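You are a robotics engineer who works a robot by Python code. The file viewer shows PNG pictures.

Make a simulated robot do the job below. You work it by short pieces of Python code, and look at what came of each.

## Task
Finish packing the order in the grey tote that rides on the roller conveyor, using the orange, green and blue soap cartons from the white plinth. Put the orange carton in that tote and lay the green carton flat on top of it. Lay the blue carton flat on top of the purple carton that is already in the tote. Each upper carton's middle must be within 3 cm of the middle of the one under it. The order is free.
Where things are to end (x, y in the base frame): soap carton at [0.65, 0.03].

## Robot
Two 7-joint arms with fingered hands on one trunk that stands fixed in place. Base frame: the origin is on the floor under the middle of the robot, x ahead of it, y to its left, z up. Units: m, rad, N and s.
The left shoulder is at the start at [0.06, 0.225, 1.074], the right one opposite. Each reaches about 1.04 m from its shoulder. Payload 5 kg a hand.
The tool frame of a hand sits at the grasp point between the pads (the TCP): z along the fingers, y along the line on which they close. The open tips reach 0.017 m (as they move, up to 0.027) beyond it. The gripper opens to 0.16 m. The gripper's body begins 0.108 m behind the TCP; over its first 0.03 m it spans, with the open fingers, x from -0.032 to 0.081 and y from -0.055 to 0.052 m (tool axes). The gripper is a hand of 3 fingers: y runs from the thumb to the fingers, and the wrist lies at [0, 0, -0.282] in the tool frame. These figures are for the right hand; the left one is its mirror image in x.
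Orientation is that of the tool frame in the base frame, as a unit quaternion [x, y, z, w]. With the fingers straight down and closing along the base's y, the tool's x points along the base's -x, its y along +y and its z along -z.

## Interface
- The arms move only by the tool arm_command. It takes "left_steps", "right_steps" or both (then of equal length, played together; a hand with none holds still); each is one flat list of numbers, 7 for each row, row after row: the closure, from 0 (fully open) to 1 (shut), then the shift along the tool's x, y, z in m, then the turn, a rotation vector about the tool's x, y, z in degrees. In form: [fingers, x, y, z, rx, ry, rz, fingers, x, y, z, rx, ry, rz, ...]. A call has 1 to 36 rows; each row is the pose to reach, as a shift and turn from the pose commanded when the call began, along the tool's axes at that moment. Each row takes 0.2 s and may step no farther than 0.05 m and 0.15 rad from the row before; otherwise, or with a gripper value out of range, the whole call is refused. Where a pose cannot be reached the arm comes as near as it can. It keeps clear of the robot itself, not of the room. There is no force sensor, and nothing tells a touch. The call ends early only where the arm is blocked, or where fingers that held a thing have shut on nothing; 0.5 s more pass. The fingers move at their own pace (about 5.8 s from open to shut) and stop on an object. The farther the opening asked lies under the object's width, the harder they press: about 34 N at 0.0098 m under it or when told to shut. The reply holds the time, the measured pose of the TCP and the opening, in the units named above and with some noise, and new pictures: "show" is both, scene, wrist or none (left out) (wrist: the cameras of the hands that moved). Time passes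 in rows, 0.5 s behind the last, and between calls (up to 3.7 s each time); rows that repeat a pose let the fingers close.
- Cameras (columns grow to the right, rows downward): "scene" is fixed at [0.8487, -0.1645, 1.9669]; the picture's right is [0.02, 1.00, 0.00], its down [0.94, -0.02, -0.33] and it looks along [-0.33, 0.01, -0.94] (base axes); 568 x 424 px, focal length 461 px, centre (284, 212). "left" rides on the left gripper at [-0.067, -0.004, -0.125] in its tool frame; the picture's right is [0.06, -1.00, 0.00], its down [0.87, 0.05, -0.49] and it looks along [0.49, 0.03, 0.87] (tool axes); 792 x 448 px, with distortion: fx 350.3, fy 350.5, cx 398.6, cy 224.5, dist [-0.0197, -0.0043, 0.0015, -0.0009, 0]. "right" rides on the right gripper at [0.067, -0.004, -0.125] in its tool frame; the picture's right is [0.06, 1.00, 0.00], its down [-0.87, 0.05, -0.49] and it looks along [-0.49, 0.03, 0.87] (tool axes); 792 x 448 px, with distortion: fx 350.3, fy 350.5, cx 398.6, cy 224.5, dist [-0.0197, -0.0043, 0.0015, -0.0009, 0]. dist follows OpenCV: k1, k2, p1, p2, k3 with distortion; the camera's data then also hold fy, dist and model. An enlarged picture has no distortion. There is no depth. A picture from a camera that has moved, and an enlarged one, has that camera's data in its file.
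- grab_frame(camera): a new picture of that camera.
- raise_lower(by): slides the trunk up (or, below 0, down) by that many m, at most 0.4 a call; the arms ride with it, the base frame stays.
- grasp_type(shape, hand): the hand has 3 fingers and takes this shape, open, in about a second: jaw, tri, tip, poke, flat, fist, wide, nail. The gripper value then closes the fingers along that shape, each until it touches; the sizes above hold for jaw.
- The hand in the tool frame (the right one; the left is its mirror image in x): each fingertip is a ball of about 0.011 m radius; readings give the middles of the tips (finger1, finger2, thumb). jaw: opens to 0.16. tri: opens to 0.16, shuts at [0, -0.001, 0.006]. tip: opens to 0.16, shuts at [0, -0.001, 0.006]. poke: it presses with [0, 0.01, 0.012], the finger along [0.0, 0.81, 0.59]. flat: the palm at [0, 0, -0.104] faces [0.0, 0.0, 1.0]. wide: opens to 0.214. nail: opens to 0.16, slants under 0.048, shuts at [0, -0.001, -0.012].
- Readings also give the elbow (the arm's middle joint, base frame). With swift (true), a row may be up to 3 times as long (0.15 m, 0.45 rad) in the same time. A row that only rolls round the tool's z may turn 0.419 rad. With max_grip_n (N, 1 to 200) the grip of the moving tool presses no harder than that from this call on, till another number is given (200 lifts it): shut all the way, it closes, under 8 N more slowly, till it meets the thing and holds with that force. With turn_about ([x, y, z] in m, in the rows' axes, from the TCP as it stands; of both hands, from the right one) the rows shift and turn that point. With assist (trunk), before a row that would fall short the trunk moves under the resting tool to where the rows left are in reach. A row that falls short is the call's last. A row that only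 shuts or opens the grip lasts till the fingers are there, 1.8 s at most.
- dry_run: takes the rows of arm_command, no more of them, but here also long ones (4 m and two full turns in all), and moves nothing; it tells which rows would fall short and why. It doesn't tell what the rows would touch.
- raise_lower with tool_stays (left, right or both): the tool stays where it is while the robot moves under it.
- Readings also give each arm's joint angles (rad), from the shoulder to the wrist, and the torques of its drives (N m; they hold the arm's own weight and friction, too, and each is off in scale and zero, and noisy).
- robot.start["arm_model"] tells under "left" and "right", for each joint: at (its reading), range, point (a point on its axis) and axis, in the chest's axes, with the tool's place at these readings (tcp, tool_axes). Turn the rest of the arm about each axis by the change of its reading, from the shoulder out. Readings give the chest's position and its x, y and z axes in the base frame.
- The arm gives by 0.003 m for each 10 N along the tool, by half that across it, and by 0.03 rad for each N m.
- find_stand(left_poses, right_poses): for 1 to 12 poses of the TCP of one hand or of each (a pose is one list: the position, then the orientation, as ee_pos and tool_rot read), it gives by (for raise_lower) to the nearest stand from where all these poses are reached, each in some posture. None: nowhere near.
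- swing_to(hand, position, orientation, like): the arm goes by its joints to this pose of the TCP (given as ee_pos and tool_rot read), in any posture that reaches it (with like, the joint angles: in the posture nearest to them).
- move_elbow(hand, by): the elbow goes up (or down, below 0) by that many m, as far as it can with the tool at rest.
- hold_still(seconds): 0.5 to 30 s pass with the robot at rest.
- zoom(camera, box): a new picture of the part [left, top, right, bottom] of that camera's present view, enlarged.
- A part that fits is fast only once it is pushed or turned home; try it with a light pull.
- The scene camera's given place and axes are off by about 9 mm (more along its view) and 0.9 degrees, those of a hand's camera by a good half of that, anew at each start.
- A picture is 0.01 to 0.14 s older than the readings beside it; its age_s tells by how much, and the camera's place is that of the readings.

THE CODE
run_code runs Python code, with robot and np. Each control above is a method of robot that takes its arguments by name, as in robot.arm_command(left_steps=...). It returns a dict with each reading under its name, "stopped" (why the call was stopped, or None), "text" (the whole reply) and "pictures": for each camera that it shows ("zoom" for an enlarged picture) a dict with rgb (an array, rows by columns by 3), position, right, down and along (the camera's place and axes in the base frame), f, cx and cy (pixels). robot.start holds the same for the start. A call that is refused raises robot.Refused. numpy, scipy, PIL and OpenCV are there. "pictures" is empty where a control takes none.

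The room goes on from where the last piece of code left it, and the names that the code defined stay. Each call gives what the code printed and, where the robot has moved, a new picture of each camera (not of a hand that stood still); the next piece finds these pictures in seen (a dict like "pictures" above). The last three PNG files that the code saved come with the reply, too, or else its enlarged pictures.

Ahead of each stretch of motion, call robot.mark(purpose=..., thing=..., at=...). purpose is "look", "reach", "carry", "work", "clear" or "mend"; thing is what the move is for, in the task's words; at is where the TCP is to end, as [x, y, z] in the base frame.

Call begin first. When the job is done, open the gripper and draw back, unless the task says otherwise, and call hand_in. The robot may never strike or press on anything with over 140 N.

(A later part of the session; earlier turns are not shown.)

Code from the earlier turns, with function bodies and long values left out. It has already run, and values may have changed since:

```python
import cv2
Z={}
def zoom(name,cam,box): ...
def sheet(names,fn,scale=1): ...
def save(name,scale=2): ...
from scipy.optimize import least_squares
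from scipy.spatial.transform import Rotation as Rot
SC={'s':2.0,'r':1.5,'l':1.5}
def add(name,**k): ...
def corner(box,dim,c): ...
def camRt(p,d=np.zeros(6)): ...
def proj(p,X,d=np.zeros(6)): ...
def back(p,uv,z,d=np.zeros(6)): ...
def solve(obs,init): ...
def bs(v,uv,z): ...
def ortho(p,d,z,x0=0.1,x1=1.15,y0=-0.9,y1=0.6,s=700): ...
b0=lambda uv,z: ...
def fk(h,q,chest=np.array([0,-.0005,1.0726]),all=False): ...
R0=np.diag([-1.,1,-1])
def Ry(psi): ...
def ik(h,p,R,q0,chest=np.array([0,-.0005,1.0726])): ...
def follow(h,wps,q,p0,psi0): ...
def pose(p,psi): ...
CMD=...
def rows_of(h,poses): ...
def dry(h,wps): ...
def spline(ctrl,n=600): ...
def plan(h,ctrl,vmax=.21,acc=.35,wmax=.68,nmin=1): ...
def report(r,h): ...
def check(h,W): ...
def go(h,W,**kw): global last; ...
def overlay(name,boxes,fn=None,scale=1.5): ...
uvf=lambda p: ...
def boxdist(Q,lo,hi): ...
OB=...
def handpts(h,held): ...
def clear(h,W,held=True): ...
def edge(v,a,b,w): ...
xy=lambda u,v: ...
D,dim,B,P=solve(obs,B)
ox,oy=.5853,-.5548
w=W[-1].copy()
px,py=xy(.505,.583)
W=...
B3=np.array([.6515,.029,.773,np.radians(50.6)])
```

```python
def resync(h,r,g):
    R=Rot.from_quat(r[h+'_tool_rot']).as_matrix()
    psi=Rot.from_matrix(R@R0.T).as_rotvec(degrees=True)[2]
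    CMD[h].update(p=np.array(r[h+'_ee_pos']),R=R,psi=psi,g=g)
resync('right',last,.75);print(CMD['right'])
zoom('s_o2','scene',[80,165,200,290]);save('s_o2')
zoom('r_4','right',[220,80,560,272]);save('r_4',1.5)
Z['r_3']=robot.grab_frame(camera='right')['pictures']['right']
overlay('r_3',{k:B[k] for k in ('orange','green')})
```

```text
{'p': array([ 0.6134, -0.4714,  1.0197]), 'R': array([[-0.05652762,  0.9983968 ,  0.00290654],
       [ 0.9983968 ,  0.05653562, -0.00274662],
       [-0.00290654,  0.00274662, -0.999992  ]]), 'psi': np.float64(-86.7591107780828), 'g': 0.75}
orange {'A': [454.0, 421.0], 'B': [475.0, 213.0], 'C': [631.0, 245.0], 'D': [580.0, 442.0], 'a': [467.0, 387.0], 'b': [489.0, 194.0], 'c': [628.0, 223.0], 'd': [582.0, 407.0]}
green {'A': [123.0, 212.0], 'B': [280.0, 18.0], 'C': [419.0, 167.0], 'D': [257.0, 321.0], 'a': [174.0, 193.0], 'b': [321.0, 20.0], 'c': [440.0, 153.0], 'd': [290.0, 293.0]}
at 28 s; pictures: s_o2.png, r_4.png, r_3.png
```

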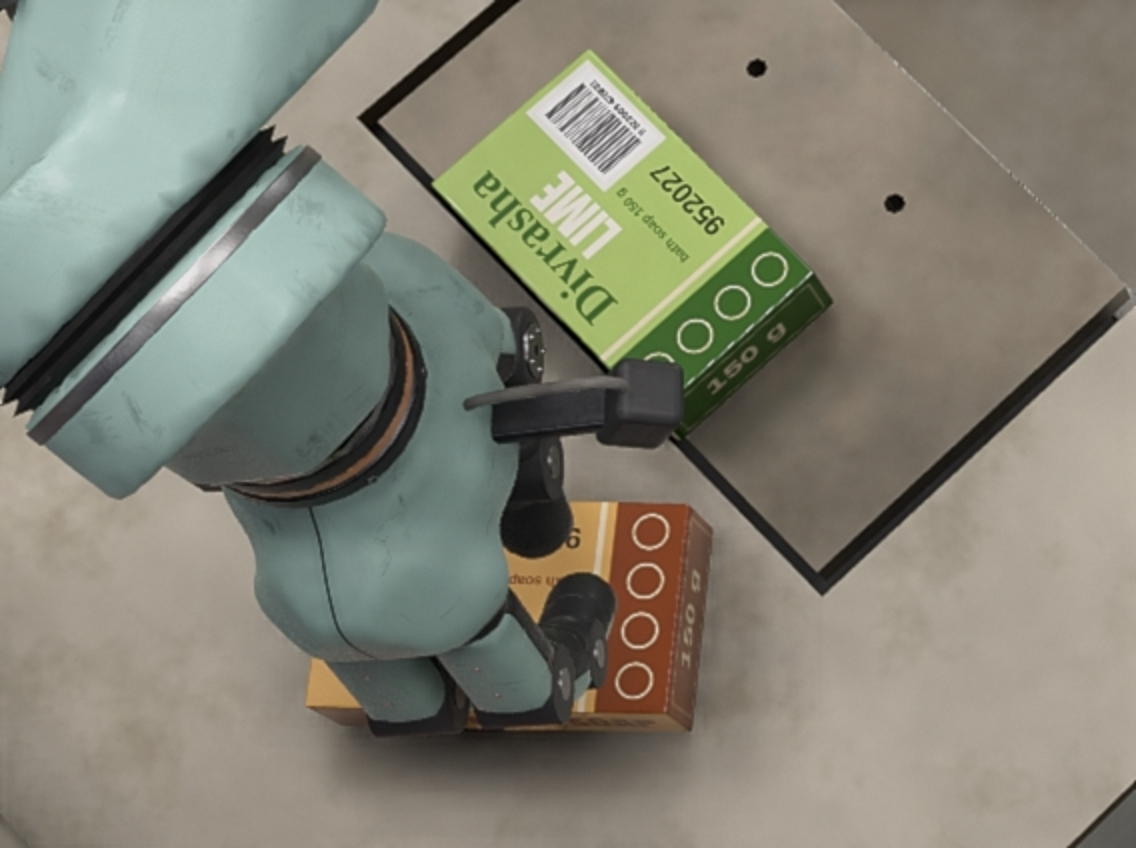

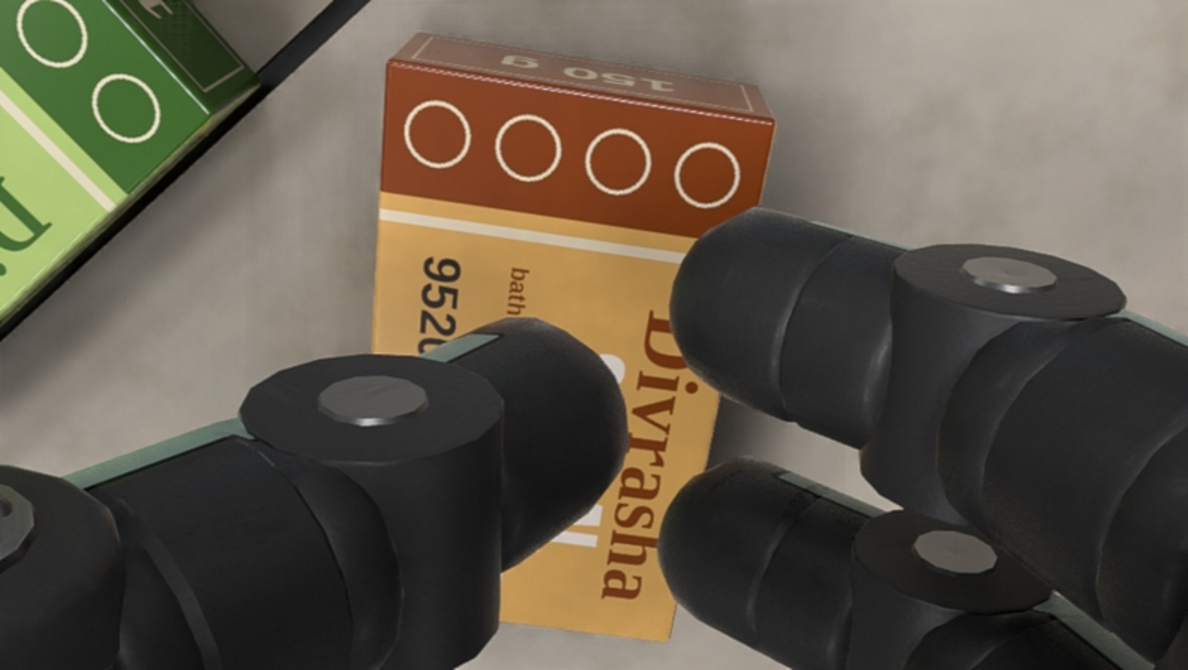

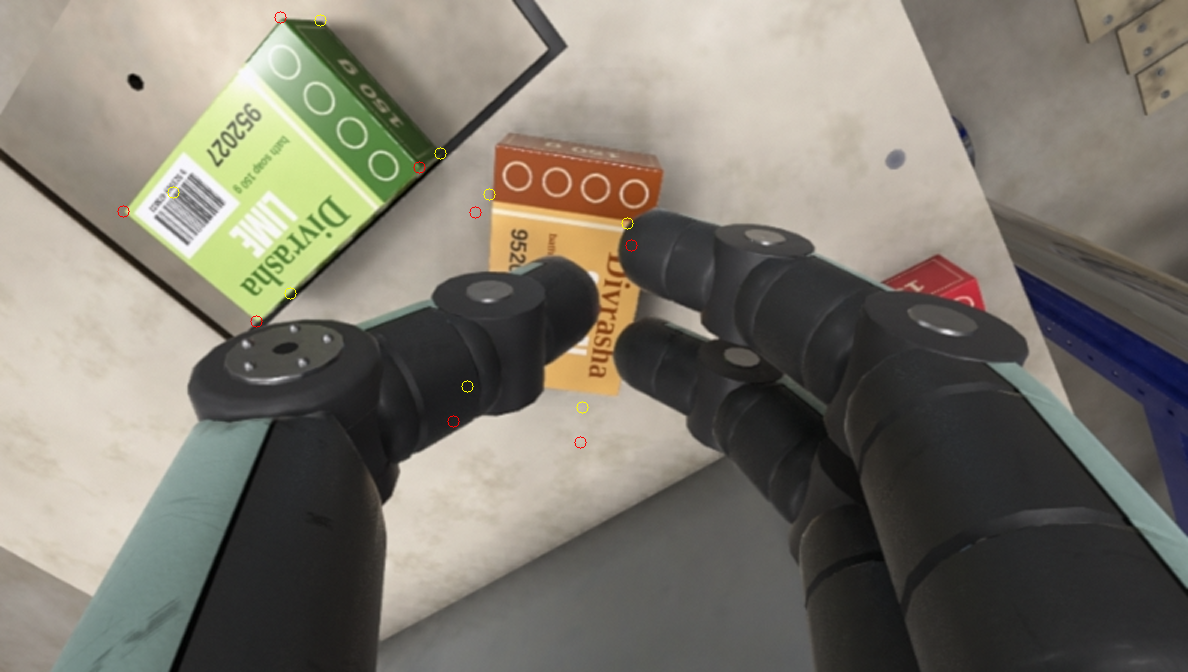

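```python
def fitbox(ob,x0,fixz=None):
    def res(x):
        b=x.copy()
        r=[proj(Z[v],corner(b,dim,c),D[v[0]])-np.array(uv)/SC[v[0]] for v,c,uv in ob]
        return np.r_[np.concatenate(r),0 if fixz is None else (x[2]-fixz)*1e5]
    s=least_squares(res,np.array(x0,float));print('box',s.x[:3].round(4),np.degrees(s.x[3]).round(1),'rms',res(s.x).std().round(2));return s.x
ob=[('r_4','B',(388,60)),('r_4','C',(776,122)),('r_4','D',(669,641)),('r_4','b',(419,32)),('r_4','c',(757,86))]
O2=fitbox(ob,B['orange'])
fitbox([('s_o2','B',(689,503)),('s_o2','C',(667,714)),('s_o2','D',(305,708)),('s_o2','c',(692,731))],B['orange'],.865)
ox,oy=O2[0]+.001,O2[1]-.001;opsi=np.degrees(O2[3])-180-.2
assert abs(ox-.598)<.015 and abs(oy+.52)<.015
CMD['right']['g']=.3
W=plan('right',[[ox,oy,1.0,opsi,.3],[ox,oy,.94,opsi,.3]],nmin=16)
robot.mark(purpose='mend',thing='orange soap carton',at=[float(ox),float(oy),.888])
r=go('right',W)
```

```text
box [ 0.5984 -0.5203  0.8641] 88.2 rms 0.72
box [ 0.5983 -0.5197  0.865 ] 88.6 rms 0.37
t 31.1 stopped None pos [0.5991, -0.521, 0.9395] cmd [ 0.5994 -0.5213  0.94  ] roterr [0.16 0.16 0.09]
_width 0.11
_fingertips [[0.0152, 0.0659, 0.0072], [-0.0151, 0.0662, 0.007], [0.0001, -0.0685, 0.0051]]
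_joint angles [0.262, 0.55, -0.218, 1.375, -0.586, 1.281, -0.67]
_joint torques [-7.31, -22.46, 1.0, -9.98, 0.1, 0.01, -0.05]
_elbow [0.292, -0.4025, 1.3542]
chest [0.0012, -0.0005, 1.0746]
at 31 s; pictures: scene, right
```

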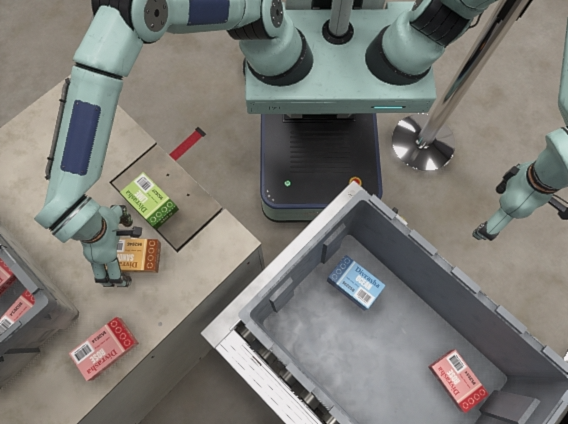

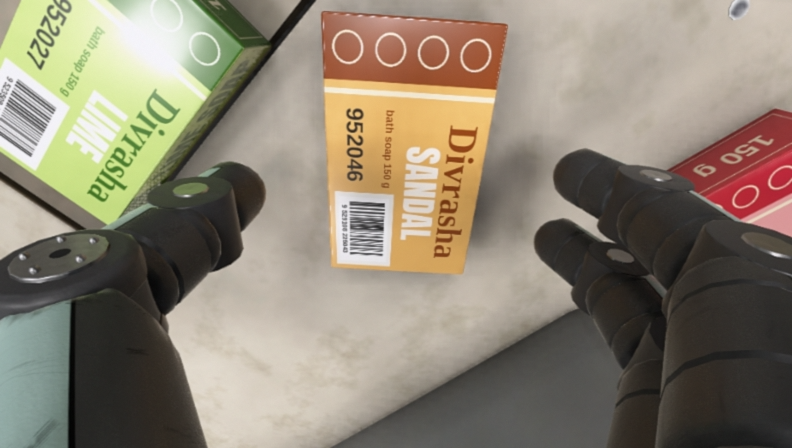

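```python
Z['r_5']=seen['right']
O3=fitbox([('r_5',c,np.array(uv)*1.5) for c,uv in dict(B=(321,12),C=(509,24.5),D=(463.5,274),A=(331,268)).items()],O2)
W=plan('right',[[ox,oy,.915,opsi,.38],[ox,oy,.8875,opsi,.41]],vmax=.1,acc=.2)
w=W[-1].copy();w[4]=1.0
r=go('right',np.vstack([W,w]),max_grip_n=30)
```

```text
box [ 0.5981 -0.5194  0.8663] 88.2 rms 0.57
t 34.5 stopped None pos [0.5987, -0.5216, 0.8852] cmd [ 0.5994 -0.5213  0.8875] roterr [0.16 0.16 0.09]
_width 0.067
_fingertips [[0.0151, 0.0446, 0.0061], [-0.0147, 0.0443, 0.006], [-0.0001, -0.046, 0.0042]]
_joint angles [0.293, 0.607, -0.213, 1.426, -0.545, 1.147, -0.621]
_joint torques [-8.34, -24.06, 1.02, -10.02, 0.01, 0.13, -0.03]
_elbow [0.3079, -0.4105, 1.3374]
chest [0.0013, -0.0007, 1.0745]
at 34 s; pictures: scene, right
```

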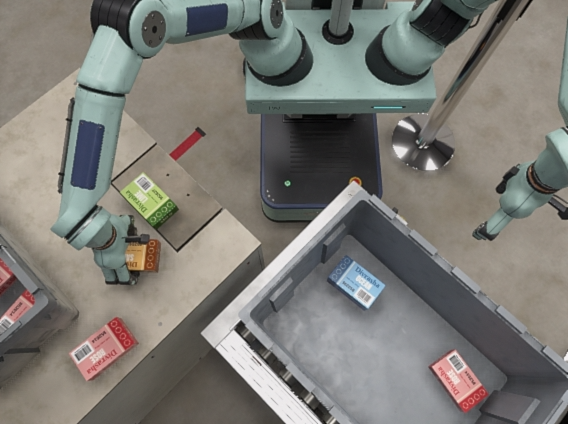

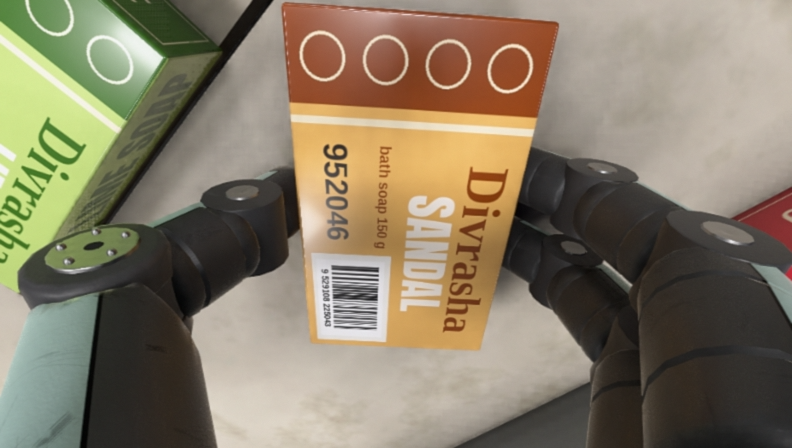

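```python
Z['r_6']=seen['right'];zpick=last['right_ee_pos'][2]
def track(a,b,pts):
    ga=cv2.cvtColor(a['rgb'].astype(np.uint8),cv2.COLOR_RGB2GRAY);gb=cv2.cvtColor(b['rgb'].astype(np.uint8),cv2.COLOR_RGB2GRAY);out=[]
    for x,y in pts:
        T=ga[y-16:y+17,x-16:x+17];S=gb[y-36:y+37,x-36:x+37]
        m=cv2.matchTemplate(cv2.resize(S,None,fx=4,fy=4,interpolation=cv2.INTER_CUBIC),cv2.resize(T,None,fx=4,fy=4,interpolation=cv2.INTER_CUBIC),cv2.TM_CCOEFF_NORMED)
        _,mx,_,l=cv2.minMaxLoc(m);out.append((l[0]/4-20,l[1]/4-20,round(mx,2)))
    print(out)
TP=[(322,56),(510,68),(335,160),(480,190),(350,300),(450,315)]
W=plan('right',[[ox,oy,.9125,opsi,1]],vmax=.06,acc=.15)
r=go('right',W)
track(Z['r_6'],robot.grab_frame(camera='right')['pictures']['right'],TP)
```

```text
t 35.8 stopped None pos [0.5996, -0.5204, 0.9126] cmd [ 0.5994 -0.5213  0.9125] roterr [0.08 0.08 0.09]
_width 0.067
_fingertips [[0.0151, 0.0446, 0.0061], [-0.0147, 0.0443, 0.006], [-0.0001, -0.046, 0.0042]]
_joint angles [0.278, 0.578, -0.216, 1.403, -0.564, 1.21, -0.642]
_joint torques [-7.99, -23.75, 1.01, -10.2, 0.04, 0.18, -0.07]
_elbow [0.3015, -0.4045, 1.3464]
chest [0.0012, -0.0006, 1.0746]
[(0.0, 0.0, 0.99), (0.0, 0.0, 1.0), (0.0, 0.0, 1.0), (0.0, 0.0, 1.0), (-0.25, 0.0, 1.0), (0.0, 0.0, 1.0)]
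at 36 s; pictures: scene, right
```

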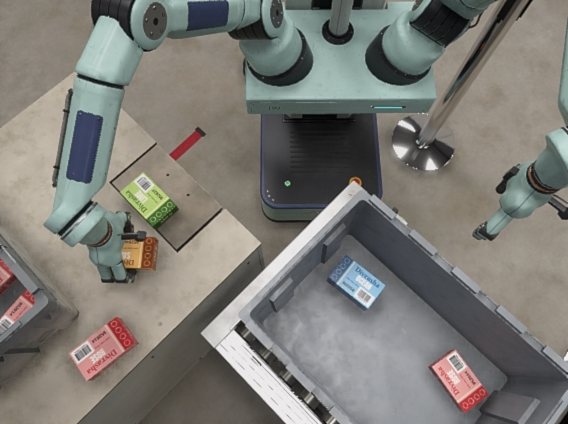

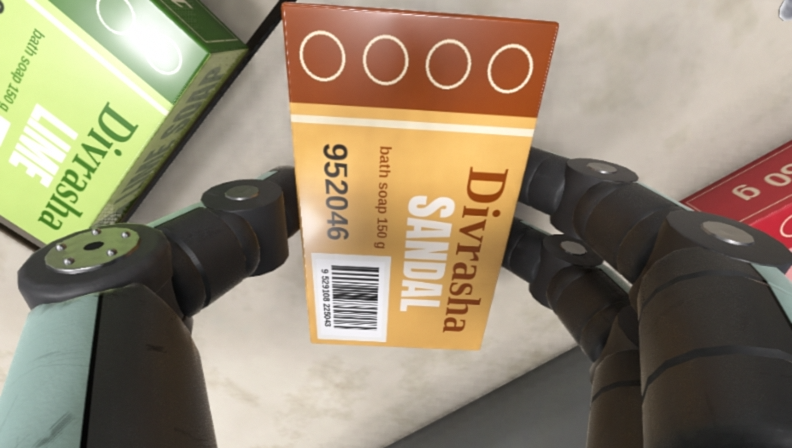

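```python
W=plan('right',[[ox,oy,.97,opsi,1],[.645,-.37,1.06,-76,1],xy(.465,.59)+[1.06,-47,1],[px,py,.96,-45,1],[px,py,.82,-45,1]],vmax=.17,acc=.22)
clear('right',W);print(len(W))
robot.mark(purpose='carry',thing='orange soap carton',at=[px,py,.761])
r=go('right',W)
if r['stopped']: resync('right',r,1)
Z['r_7']=robot.grab_frame(camera='right')['pictures']['right']
track(Z['r_6'],Z['r_7'],TP)
overlay('r_7',{'blue':B3,'purple':B['purple']})
```

```text
{'near': (0.036, 20.7), 'left': (0.167, 22.1), 'right': (0.035, 26.0), 'pil': (0.023, 22.8), 'blue': (0.037, 26.0)}
26
t 41.5 stopped None pos [0.7685, -0.0561, 0.8189] cmd [ 0.7693 -0.0552  0.82  ] roterr [ 0.04  0.11 -0.13]
_width 0.067
_fingertips [[0.0151, 0.0446, 0.0061], [-0.0147, 0.0443, 0.006], [-0.0001, -0.046, 0.0042]]
_joint angles [-0.234, 1.255, -0.005, 0.771, -0.771, 1.447, -0.827]
_joint torques [-11.2, -31.1, 1.71, -10.0, 0.03, 0.01, 0.01]
_elbow [0.4418, -0.1659, 1.1891]
chest [0.0013, -0.0005, 1.0746]
[(0.25, 0.25, 0.94), (0.25, 0.0, 0.94), (0.25, 0.0, 0.98), (0.25, 0.0, 1.0), (-0.5, 0.0, 0.98), (0.0, 0.0, 0.96)]
blue {}
purple {}
at 41 s; pictures: scene, right, r_7.png
```

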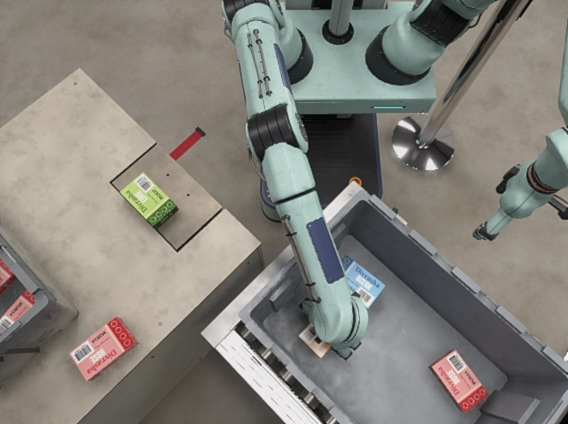

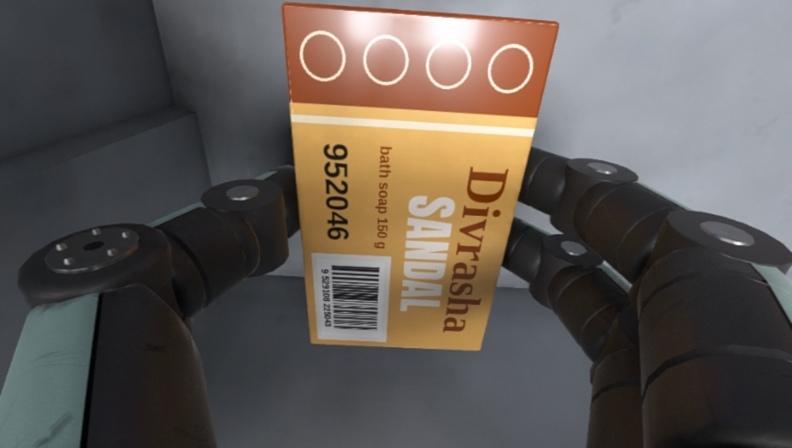

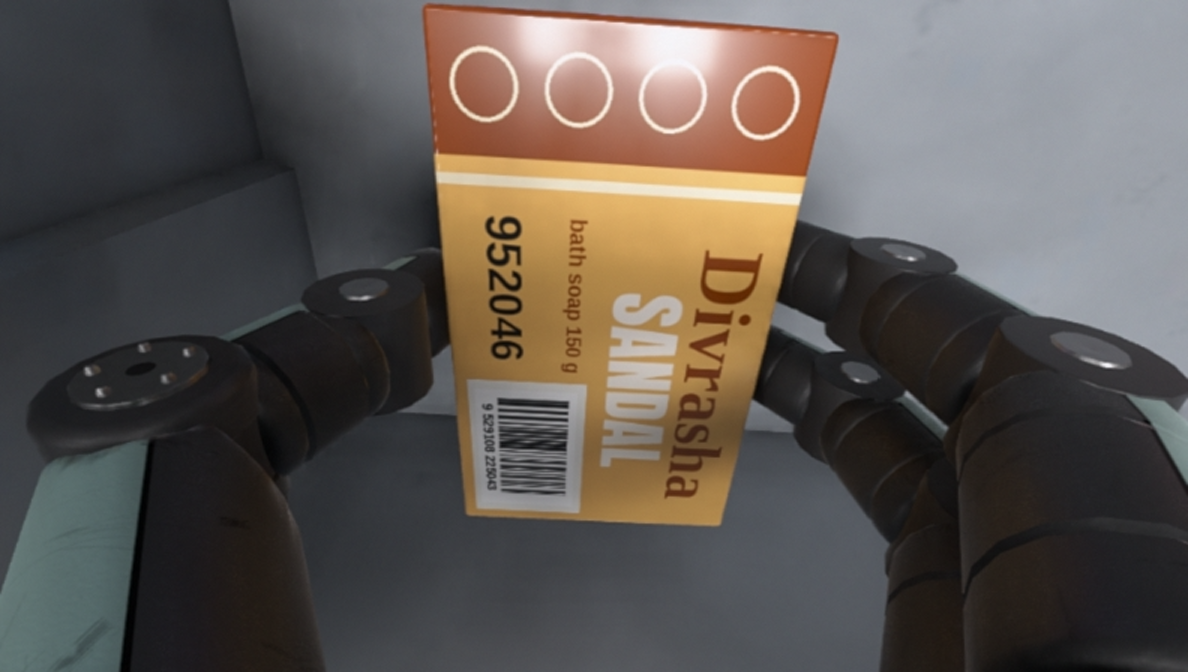

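```python
a=uvf(bs('r_7',(296,168),.7388));b=uvf(bs('r_7',(770,432),.7388));print(a,b)
assert a[0]<.395 and b[1]>.67
W=plan('right',[[px,py,.7605,-45,1]],vmax=.08,acc=.14)
clear('right',W)
r=go('right',W)
Z['r_8']=robot.grab_frame(camera='right')['pictures']['right']
track(Z['r_6'],Z['r_8'],TP)
zoom('s_o3','scene',[265,270,405,375]);save('s_o3')
```

```text
[0.3853732  0.56922096] [0.58972706 0.68306515]
{'near': (0.036, 2.1), 'left': (0.161, 3.7), 'right': (0.034, 0.4), 'pil': (0.024, 0.0), 'blue': (0.037, 7.0)}
t 43.0 stopped None pos [0.7685, -0.0566, 0.761] cmd [ 0.7693 -0.0552  0.7605] roterr [ 0.11 -0.04 -0.13]
_width 0.067
_fingertips [[0.0151, 0.0446, 0.0061], [-0.0147, 0.0443, 0.006], [-0.0001, -0.046, 0.0042]]
_joint angles [-0.204, 1.328, -0.002, 0.777, -0.752, 1.342, -0.782]
_joint torques [-10.73, -28.95, 1.75, -9.43, 0.12, -0.03, 0.01]
_elbow [0.4528, -0.1683, 1.1582]
chest [0.0011, -0.0004, 1.0746]
[(0.0, 0.25, 0.95), (0.25, 0.0, 0.94), (0.0, 0.25, 0.98), (0.0, 0.25, 1.0), (-1.0, 0.0, 0.94), (0.0, 0.0, 0.86)]
at 43 s; pictures: scene, right, s_o3.png
```

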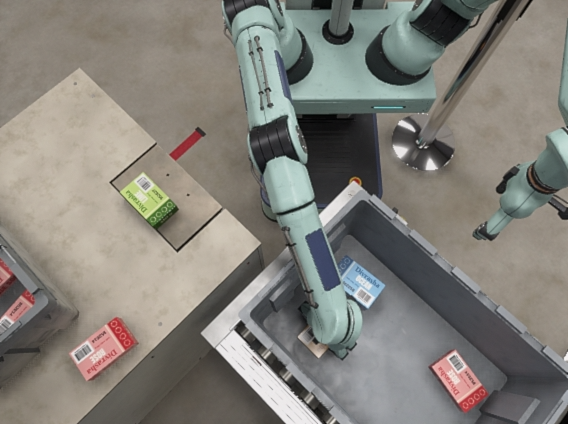

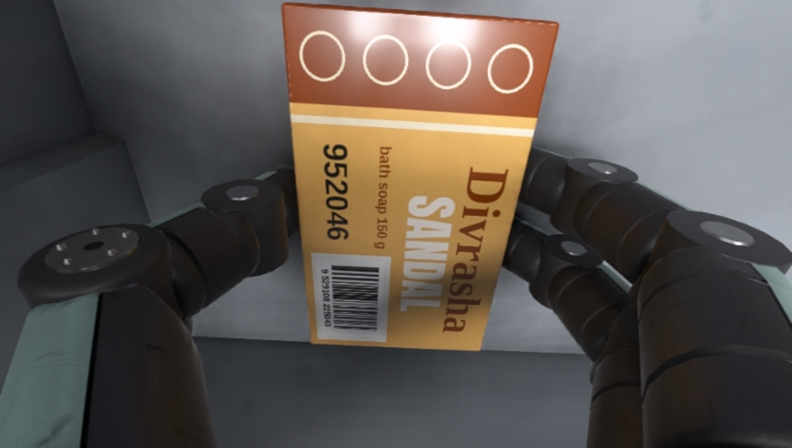

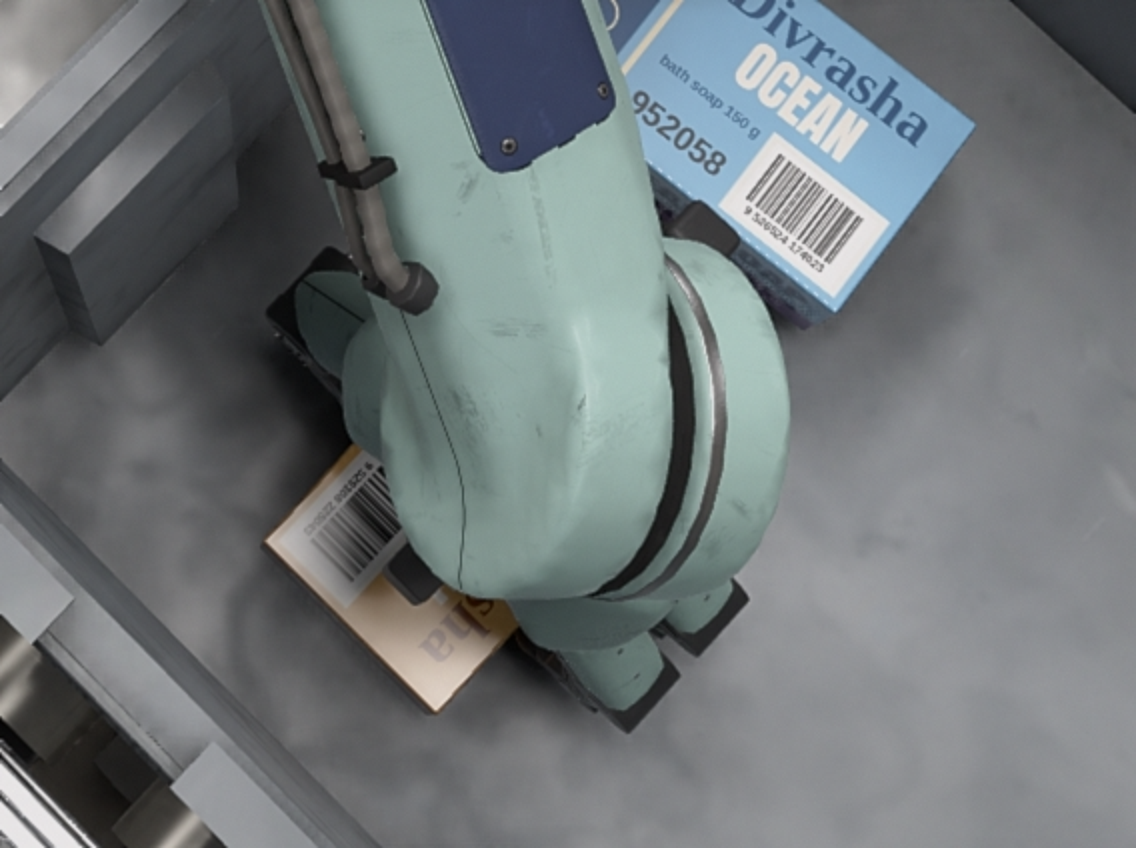

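```python
g=.43
CMD['right']['g']=g
W=plan('right',[[px,py,.84,-45,g]],vmax=.15,acc=.3)
W=np.vstack([[px,py,.7605,-45,g],W])
robot.mark(purpose='clear',thing='orange soap carton',at=[px,py,.84])
r=go('right',W)
Z['r_9']=robot.grab_frame(camera='right')['pictures']['right']
O4=np.array([px-.001,py-.001,.7395,np.radians(135)])
overlay('r_9',{'orange':O4})
```

```text
t 45.8 stopped None pos [0.7704, -0.0557, 0.8401] cmd [ 0.7693 -0.0552  0.84  ] roterr [ 0.11 -0.04 -0.13]
_width 0.0913
_fingertips [[0.0157, 0.056, 0.0064], [-0.0156, 0.0561, 0.0059], [0.001, -0.058, 0.0055]]
_joint angles [-0.248, 1.236, -0.019, 0.757, -0.768, 1.487, -0.85]
_joint torques [-11.22, -29.06, 0.86, -10.13, -0.06, 0.16, -0.07]
_elbow [0.4396, -0.1683, 1.1982]
chest [0.0012, -0.0004, 1.0746]
orange {'A': [509.0, 369.0], 'B': [499.0, 31.0], 'C': [737.0, 47.0], 'D': [683.0, 378.0], 'a': [520.0, 330.0], 'b': [515.0, 33.0], 'c': [716.0, 46.0], 'd': [674.0, 338.0]}
at 46 s; pictures: scene, right, r_9.png
```

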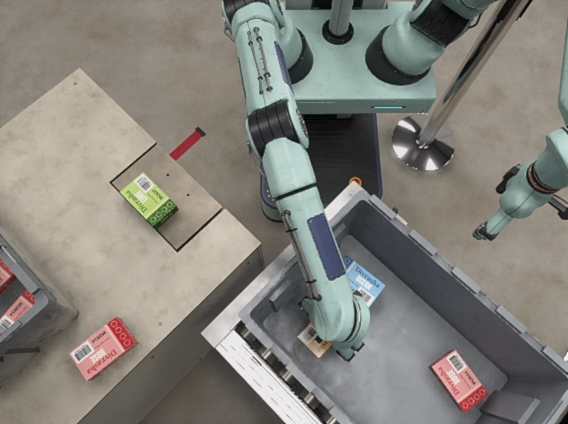

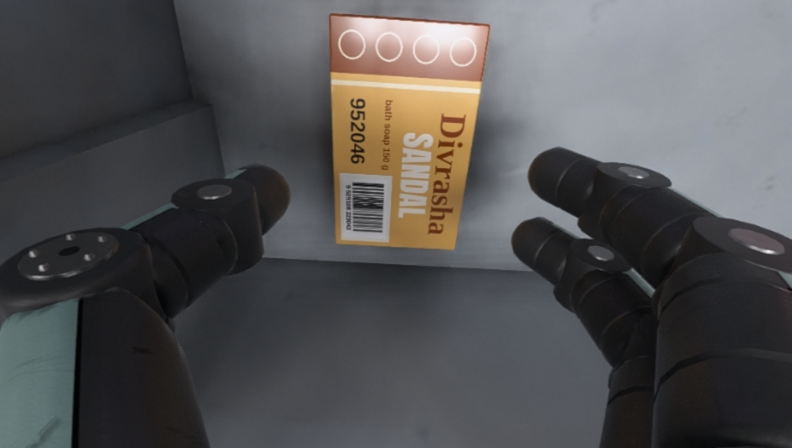

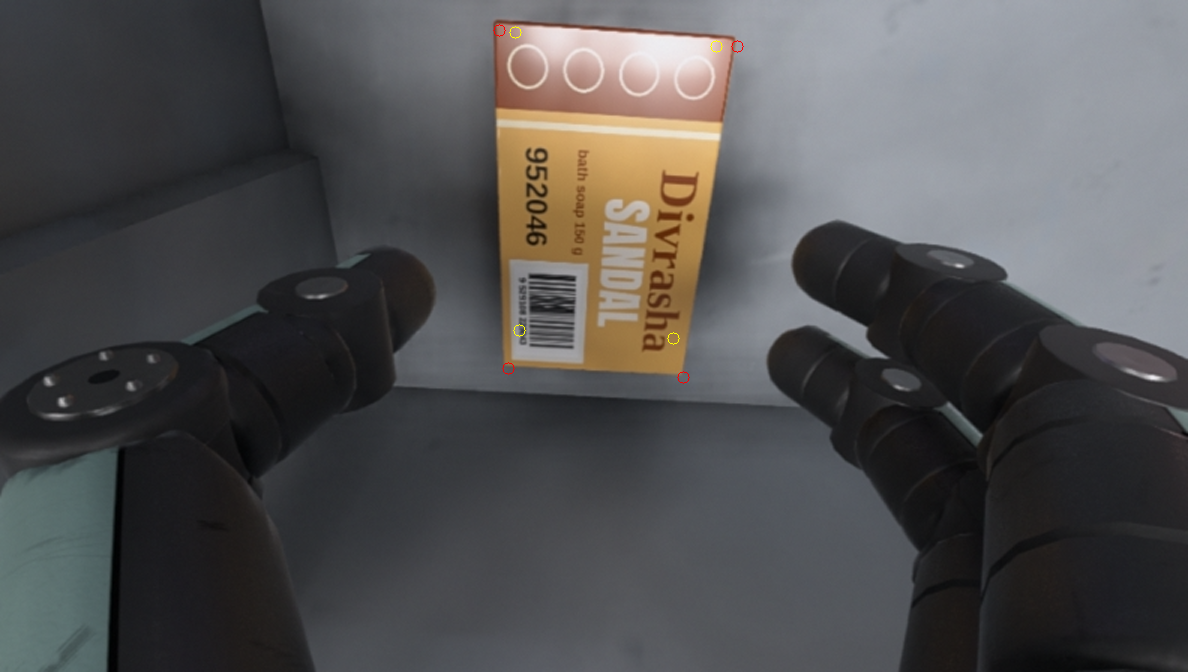

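```python
O4=fitbox([('r_9',c,uv) for c,uv in dict(B=(494,20),C=(735,37),D=(684,375),A=(504,366)).items()],O4)
gx,gy=.4603,-.4887
W=plan('right',[[px,py,.96,-45,g],xy(.465,.59)+[1.055,-47,g],[.6,-.3,1.06,-92,.35],[gx,gy,1.03,-135,.3],[gx,gy,.95,-135,.3]])
print(W.round(3));clear('right',W,False);check('right',W)
```

```text
box [ 0.7656 -0.0551  0.7416] 135.1 rms 0.52
[[   0.769   -0.055    0.847  -45.001    0.43 ]
 [   0.769   -0.055    0.867  -45.014    0.43 ]
 [   0.768   -0.056    0.902  -45.079    0.43 ]
 [   0.766   -0.059    0.943  -45.258    0.43 ]
 [   0.762   -0.065    0.984  -45.621    0.43 ]
 [   0.752   -0.079    1.022  -46.876    0.429]
 [   0.732   -0.108    1.043  -51.948    0.421]
 [   0.709   -0.142    1.053  -58.534    0.409]
 [   0.686   -0.176    1.057  -65.595    0.397]
 [   0.662   -0.21     1.058  -72.858    0.384]
 [   0.638   -0.244    1.058  -80.189    0.372]
 [   0.614   -0.278    1.057  -87.572    0.36 ]
 [   0.59    -0.312    1.055  -95.003    0.349]
 [   0.566   -0.346    1.052 -102.481    0.339]
 [   0.542   -0.379    1.047 -110.001    0.329]
 [   0.517   -0.412    1.041 -117.534    0.32 ]
 [   0.493   -0.444    1.029 -124.811    0.312]
 [   0.473   -0.472    1.006 -131.1      0.305]
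 [   0.463   -0.486    0.977 -134.281    0.301]
 [   0.46    -0.489    0.957 -134.959    0.3  ]
 [   0.46    -0.489    0.95  -135.       0.3  ]]
{'near': (0.037, 3.7), 'left': (0.167, 0.0), 'right': (0.059, 10.7), 'pil': (0.024, 1.9), 'blue': (0.077, 0.0)}
21 every row is in reach
right fingertips at the last pose, as now bent (base frame): [[0.51, -0.518, 0.944], [0.489, -0.539, 0.944], [0.419, -0.448, 0.945]]
at 46 s; pictures: scene
```

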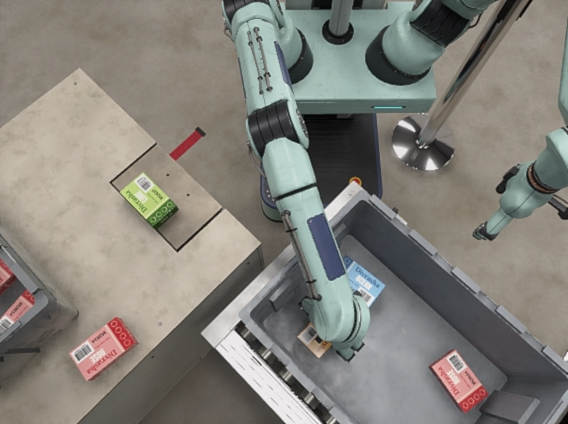

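```python
robot.mark(purpose='reach',thing='green soap carton',at=[gx,gy,.889])
r=go('right',W)
if r['stopped']: resync('right',r,.3)
Z['r_10']=robot.grab_frame(camera='right')['pictures']['right']
overlay('r_10',{'green':B['green']})
zoom('s_o4','scene',[265,250,405,375]);save('s_o4')
```

```text
t 50.5 stopped None pos [0.4608, -0.4884, 0.9494] cmd [ 0.4603 -0.4887  0.95  ] roterr [ 0.02  0.26 -0.08]
_width 0.1099
_fingertips [[0.0151, 0.0656, 0.0071], [-0.015, 0.0652, 0.0069], [0.0002, -0.0662, 0.0052]]
_joint angles [0.089, 0.229, -0.419, 1.894, -0.562, 1.045, 0.176]
_joint torques [-5.63, -14.66, 1.06, -8.53, -0.04, -0.03, 0.02]
_elbow [0.1835, -0.3833, 1.4245]
chest [0.0011, -0.0007, 1.0743]
green {'A': [498.0, 389.0], 'B': [485.0, 26.0], 'C': [747.0, 45.0], 'D': [685.0, 400.0], 'a': [512.0, 345.0], 'b': [505.0, 29.0], 'c': [723.0, 44.0], 'd': [675.0, 355.0]}
at 50 s; pictures: scene, right, r_10.png, s_o4.png
```

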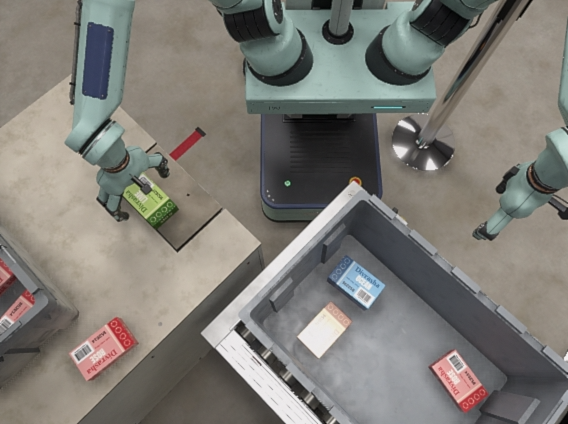

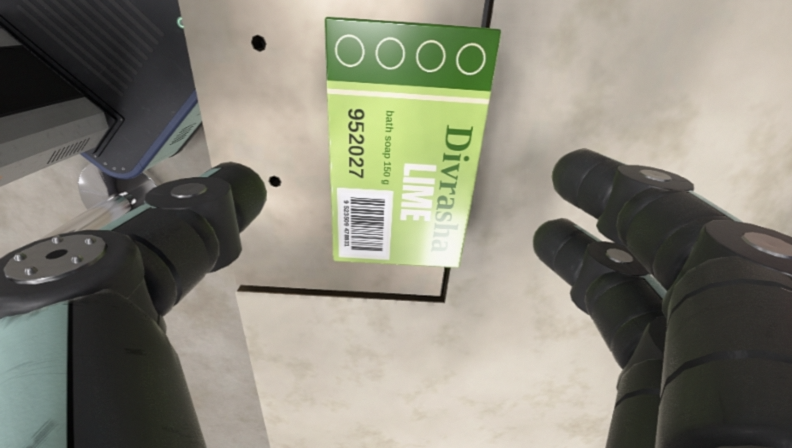

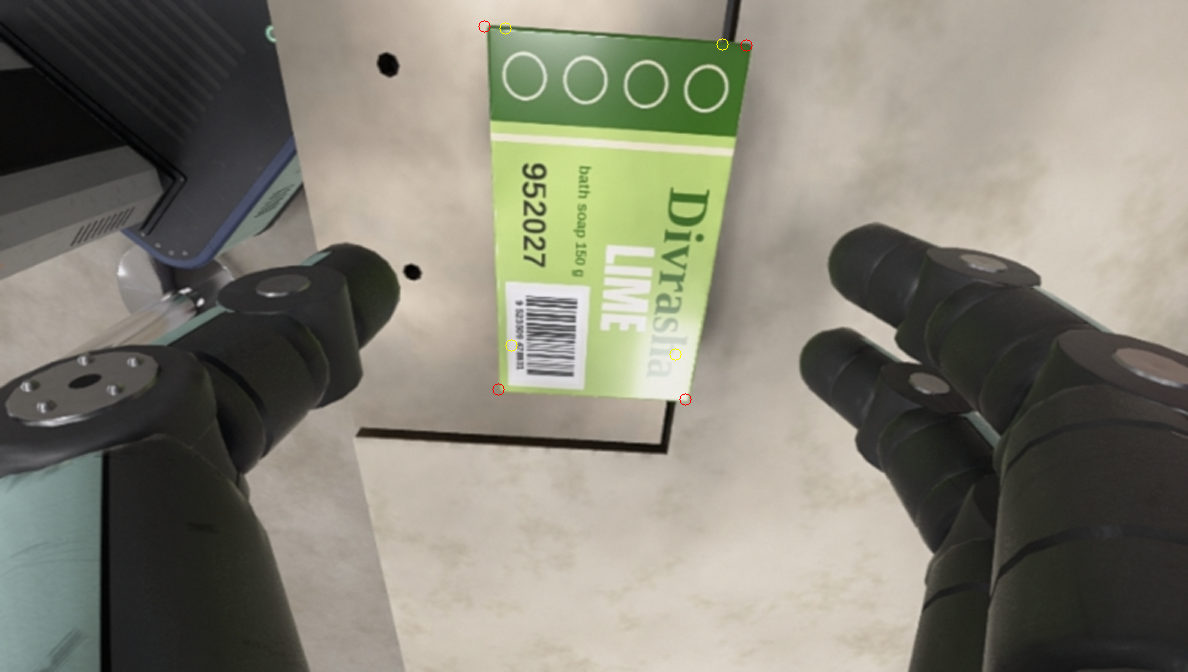

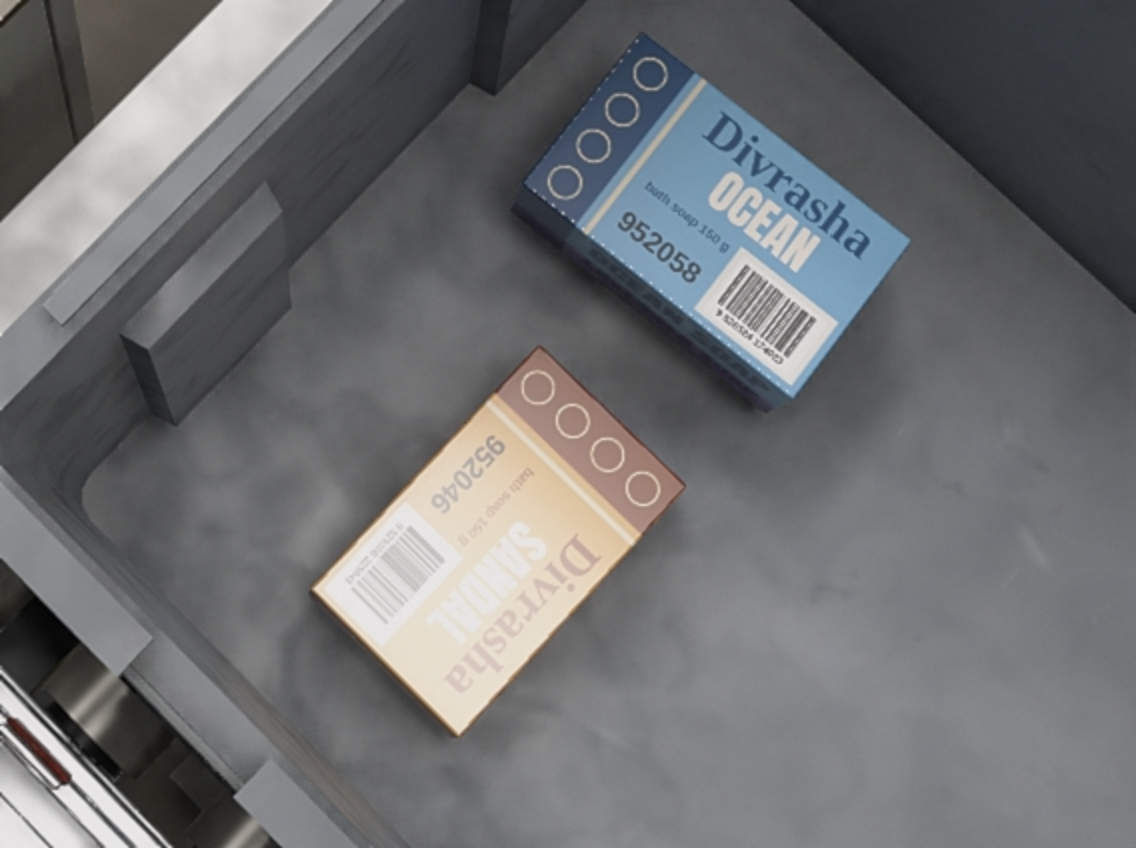

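```python
gx,gy=.4607,-.4895
W=plan('right',[[gx,gy,.92,-135,.36],[gx,gy,.889,-135,.41]],vmax=.11,acc=.22)
w=W[-1].copy();w[4]=1.0
r=go('right',np.vstack([W,w]),max_grip_n=30)
Z['r_11']=robot.grab_frame(camera='right')['pictures']['right'];G1=last
overlay('r_11',{'green':B['green']})
```

```text
t 53.8 stopped None pos [0.46, -0.4903, 0.8896] cmd [ 0.4607 -0.4895  0.889 ] roterr [0.02 0.26 0.03]
_width 0.0673
_fingertips [[0.0147, 0.0436, 0.0058], [-0.015, 0.0439, 0.0058], [0.0003, -0.0459, 0.0033]]
_joint angles [0.147, 0.323, -0.419, 1.948, -0.483, 0.857, 0.206]
_joint torques [-5.91, -16.44, 0.67, -8.41, 0.05, 0.04, -0.02]
_elbow [0.2151, -0.3882, 1.4052]
chest [0.0012, -0.0006, 1.0743]
green {'A': [461.0, 509.0], 'B': [415.0, 14.0], 'C': [828.0, 44.0], 'D': [713.0, 522.0], 'a': [484.0, 433.0], 'b': [461.0, 20.0], 'c': [774.0, 43.0], 'd': [695.0, 444.0]}
at 54 s; pictures: scene, right, r_11.png
```

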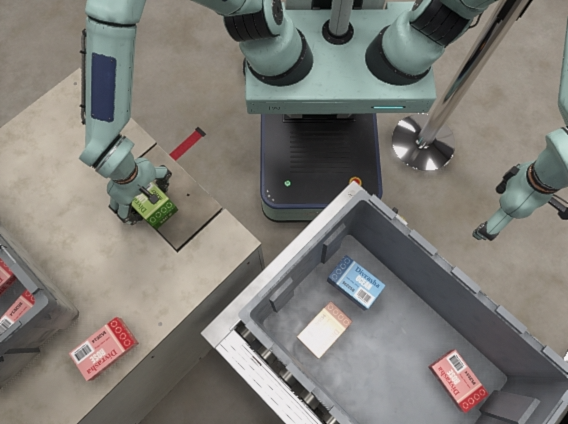

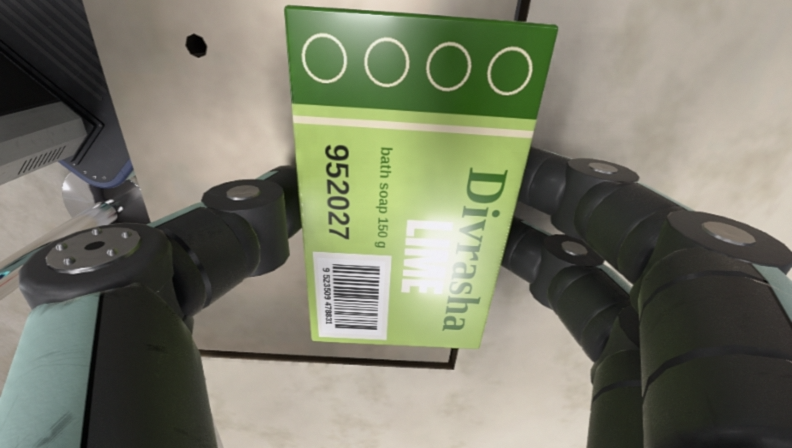

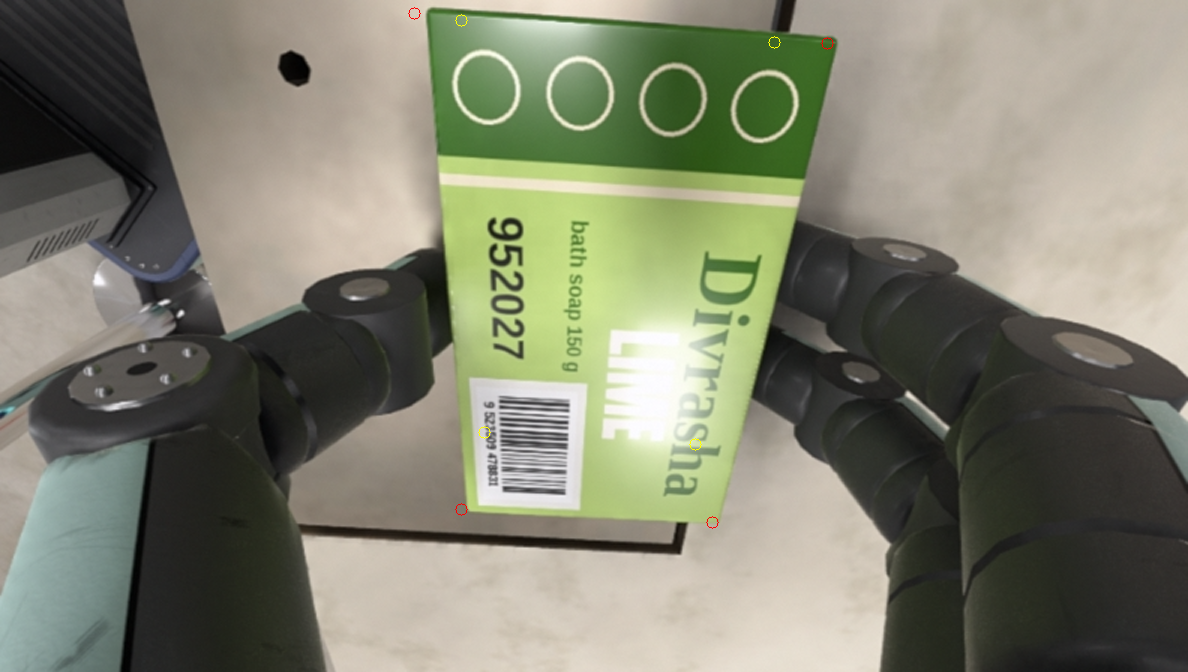

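```python
W=plan('right',[[gx,gy,.98,-135,1],[.6,-.3,1.062,-92,1],xy(.465,.585)+[1.062,-47,1],[px,py,.96,-45,1],[px,py,.85,-45,1]],vmax=.17,acc=.22)
clear('right',W);check('right',W)
robot.mark(purpose='carry',thing='green soap carton',at=[px,py,.796])
r=go('right',W)
if r['stopped']: resync('right',r,1)
Z['r_12']=robot.grab_frame(camera='right')['pictures']['right']
track(Z['r_11'],Z['r_12'],TP)
zoom('r_13','right',[270,0,570,169])
overlay('r_13',{'orange':O4})
```

```text
{'near': (0.037, 22.5), 'left': (0.167, 23.9), 'right': (0.038, 23.3), 'pil': (0.024, 26.8), 'blue': (0.039, 27.0)}
27 every row is in reach
right fingertips at the last pose, as now bent (base frame): [[0.789, -0.014, 0.844], [0.811, -0.035, 0.844], [0.736, -0.088, 0.846]]
t 59.7 stopped None pos [0.7678, -0.0558, 0.8507] cmd [ 0.7693 -0.0552  0.85  ] roterr [-0.06  0.15 -0.39]
_width 0.0672
_fingertips [[0.0147, 0.0436, 0.0058], [-0.015, 0.0439, 0.0058], [0.0003, -0.0459, 0.0033]]
_joint angles [-0.248, 1.225, 0.002, 0.752, -0.801, 1.517, -0.85]
_joint torques [-11.35, -30.82, 1.73, -10.06, 0.09, 0.01, 0.0]
_elbow [0.4379, -0.1679, 1.2]
chest [0.0013, -0.0005, 1.0743]
[(0.0, 0.0, 0.99), (0.0, 0.0, 0.93), (0.0, 0.0, 0.99), (0.0, 0.0, 0.96), (0.0, 0.0, 0.99), (-0.25, 0.0, 0.68)]
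orange {'B': [254.0, 71.0], 'C': [850.0, 108.0], 'b': [294.0, 79.0], 'c': [801.0, 110.0]}
at 60 s; pictures: scene, right, r_13.png
```

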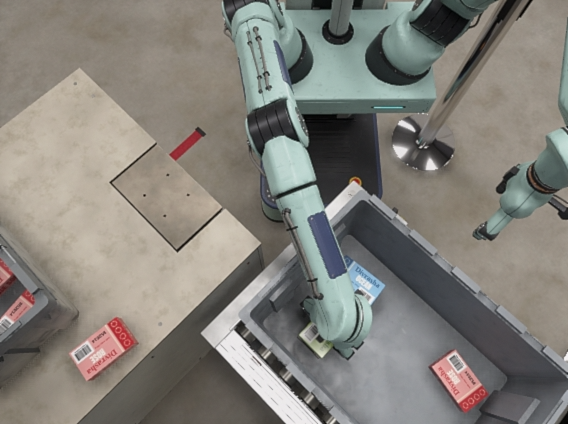

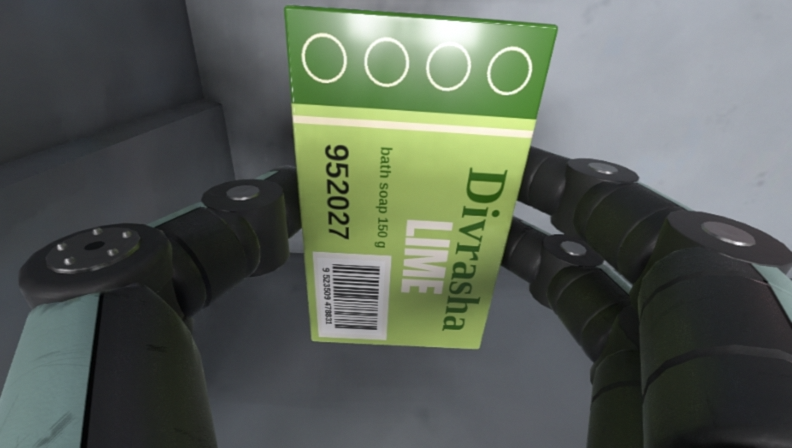

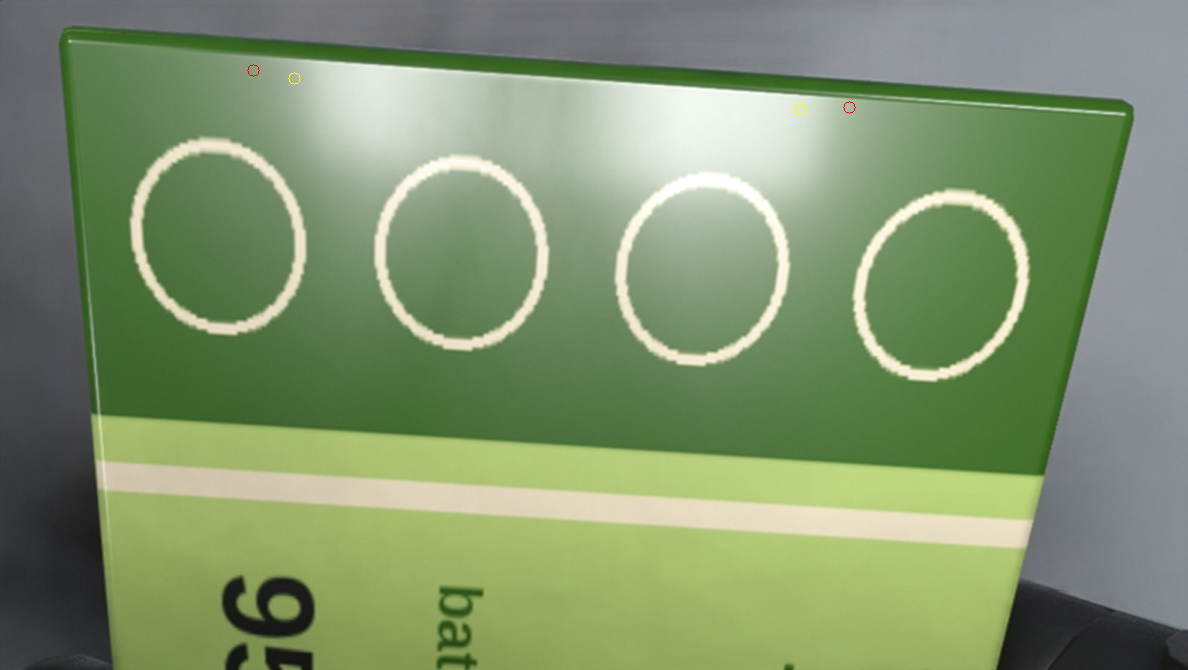

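```python
W=plan('right',[[px,py,.796,-45,1]],vmax=.08,acc=.14)
r=go('right',W)
track(Z['r_11'],robot.grab_frame(camera='right')['pictures']['right'],TP)
```

```text
t 61.2 stopped None pos [0.7689, -0.0556, 0.7965] cmd [ 0.7693 -0.0552  0.796 ] roterr [-0.15 -0.06 -0.18]
_width 0.0672
_fingertips [[0.0147, 0.0436, 0.0058], [-0.015, 0.0439, 0.0058], [0.0003, -0.0459, 0.0033]]
_joint angles [-0.22, 1.283, 0.009, 0.775, -0.78, 1.41, -0.801]
_joint torques [-10.76, -27.6, 1.36, -9.2, 0.09, 0.03, 0.0]
_elbow [0.4468, -0.1691, 1.1754]
chest [0.0009, -0.0005, 1.0744]
[(0.0, -0.25, 0.99), (0.0, -0.25, 0.93), (0.0, 0.0, 0.99), (0.0, 0.0, 0.97), (10.25, 0.75, 0.93), (-0.25, 0.25, 0.69)]
at 61 s; pictures: scene, right
```

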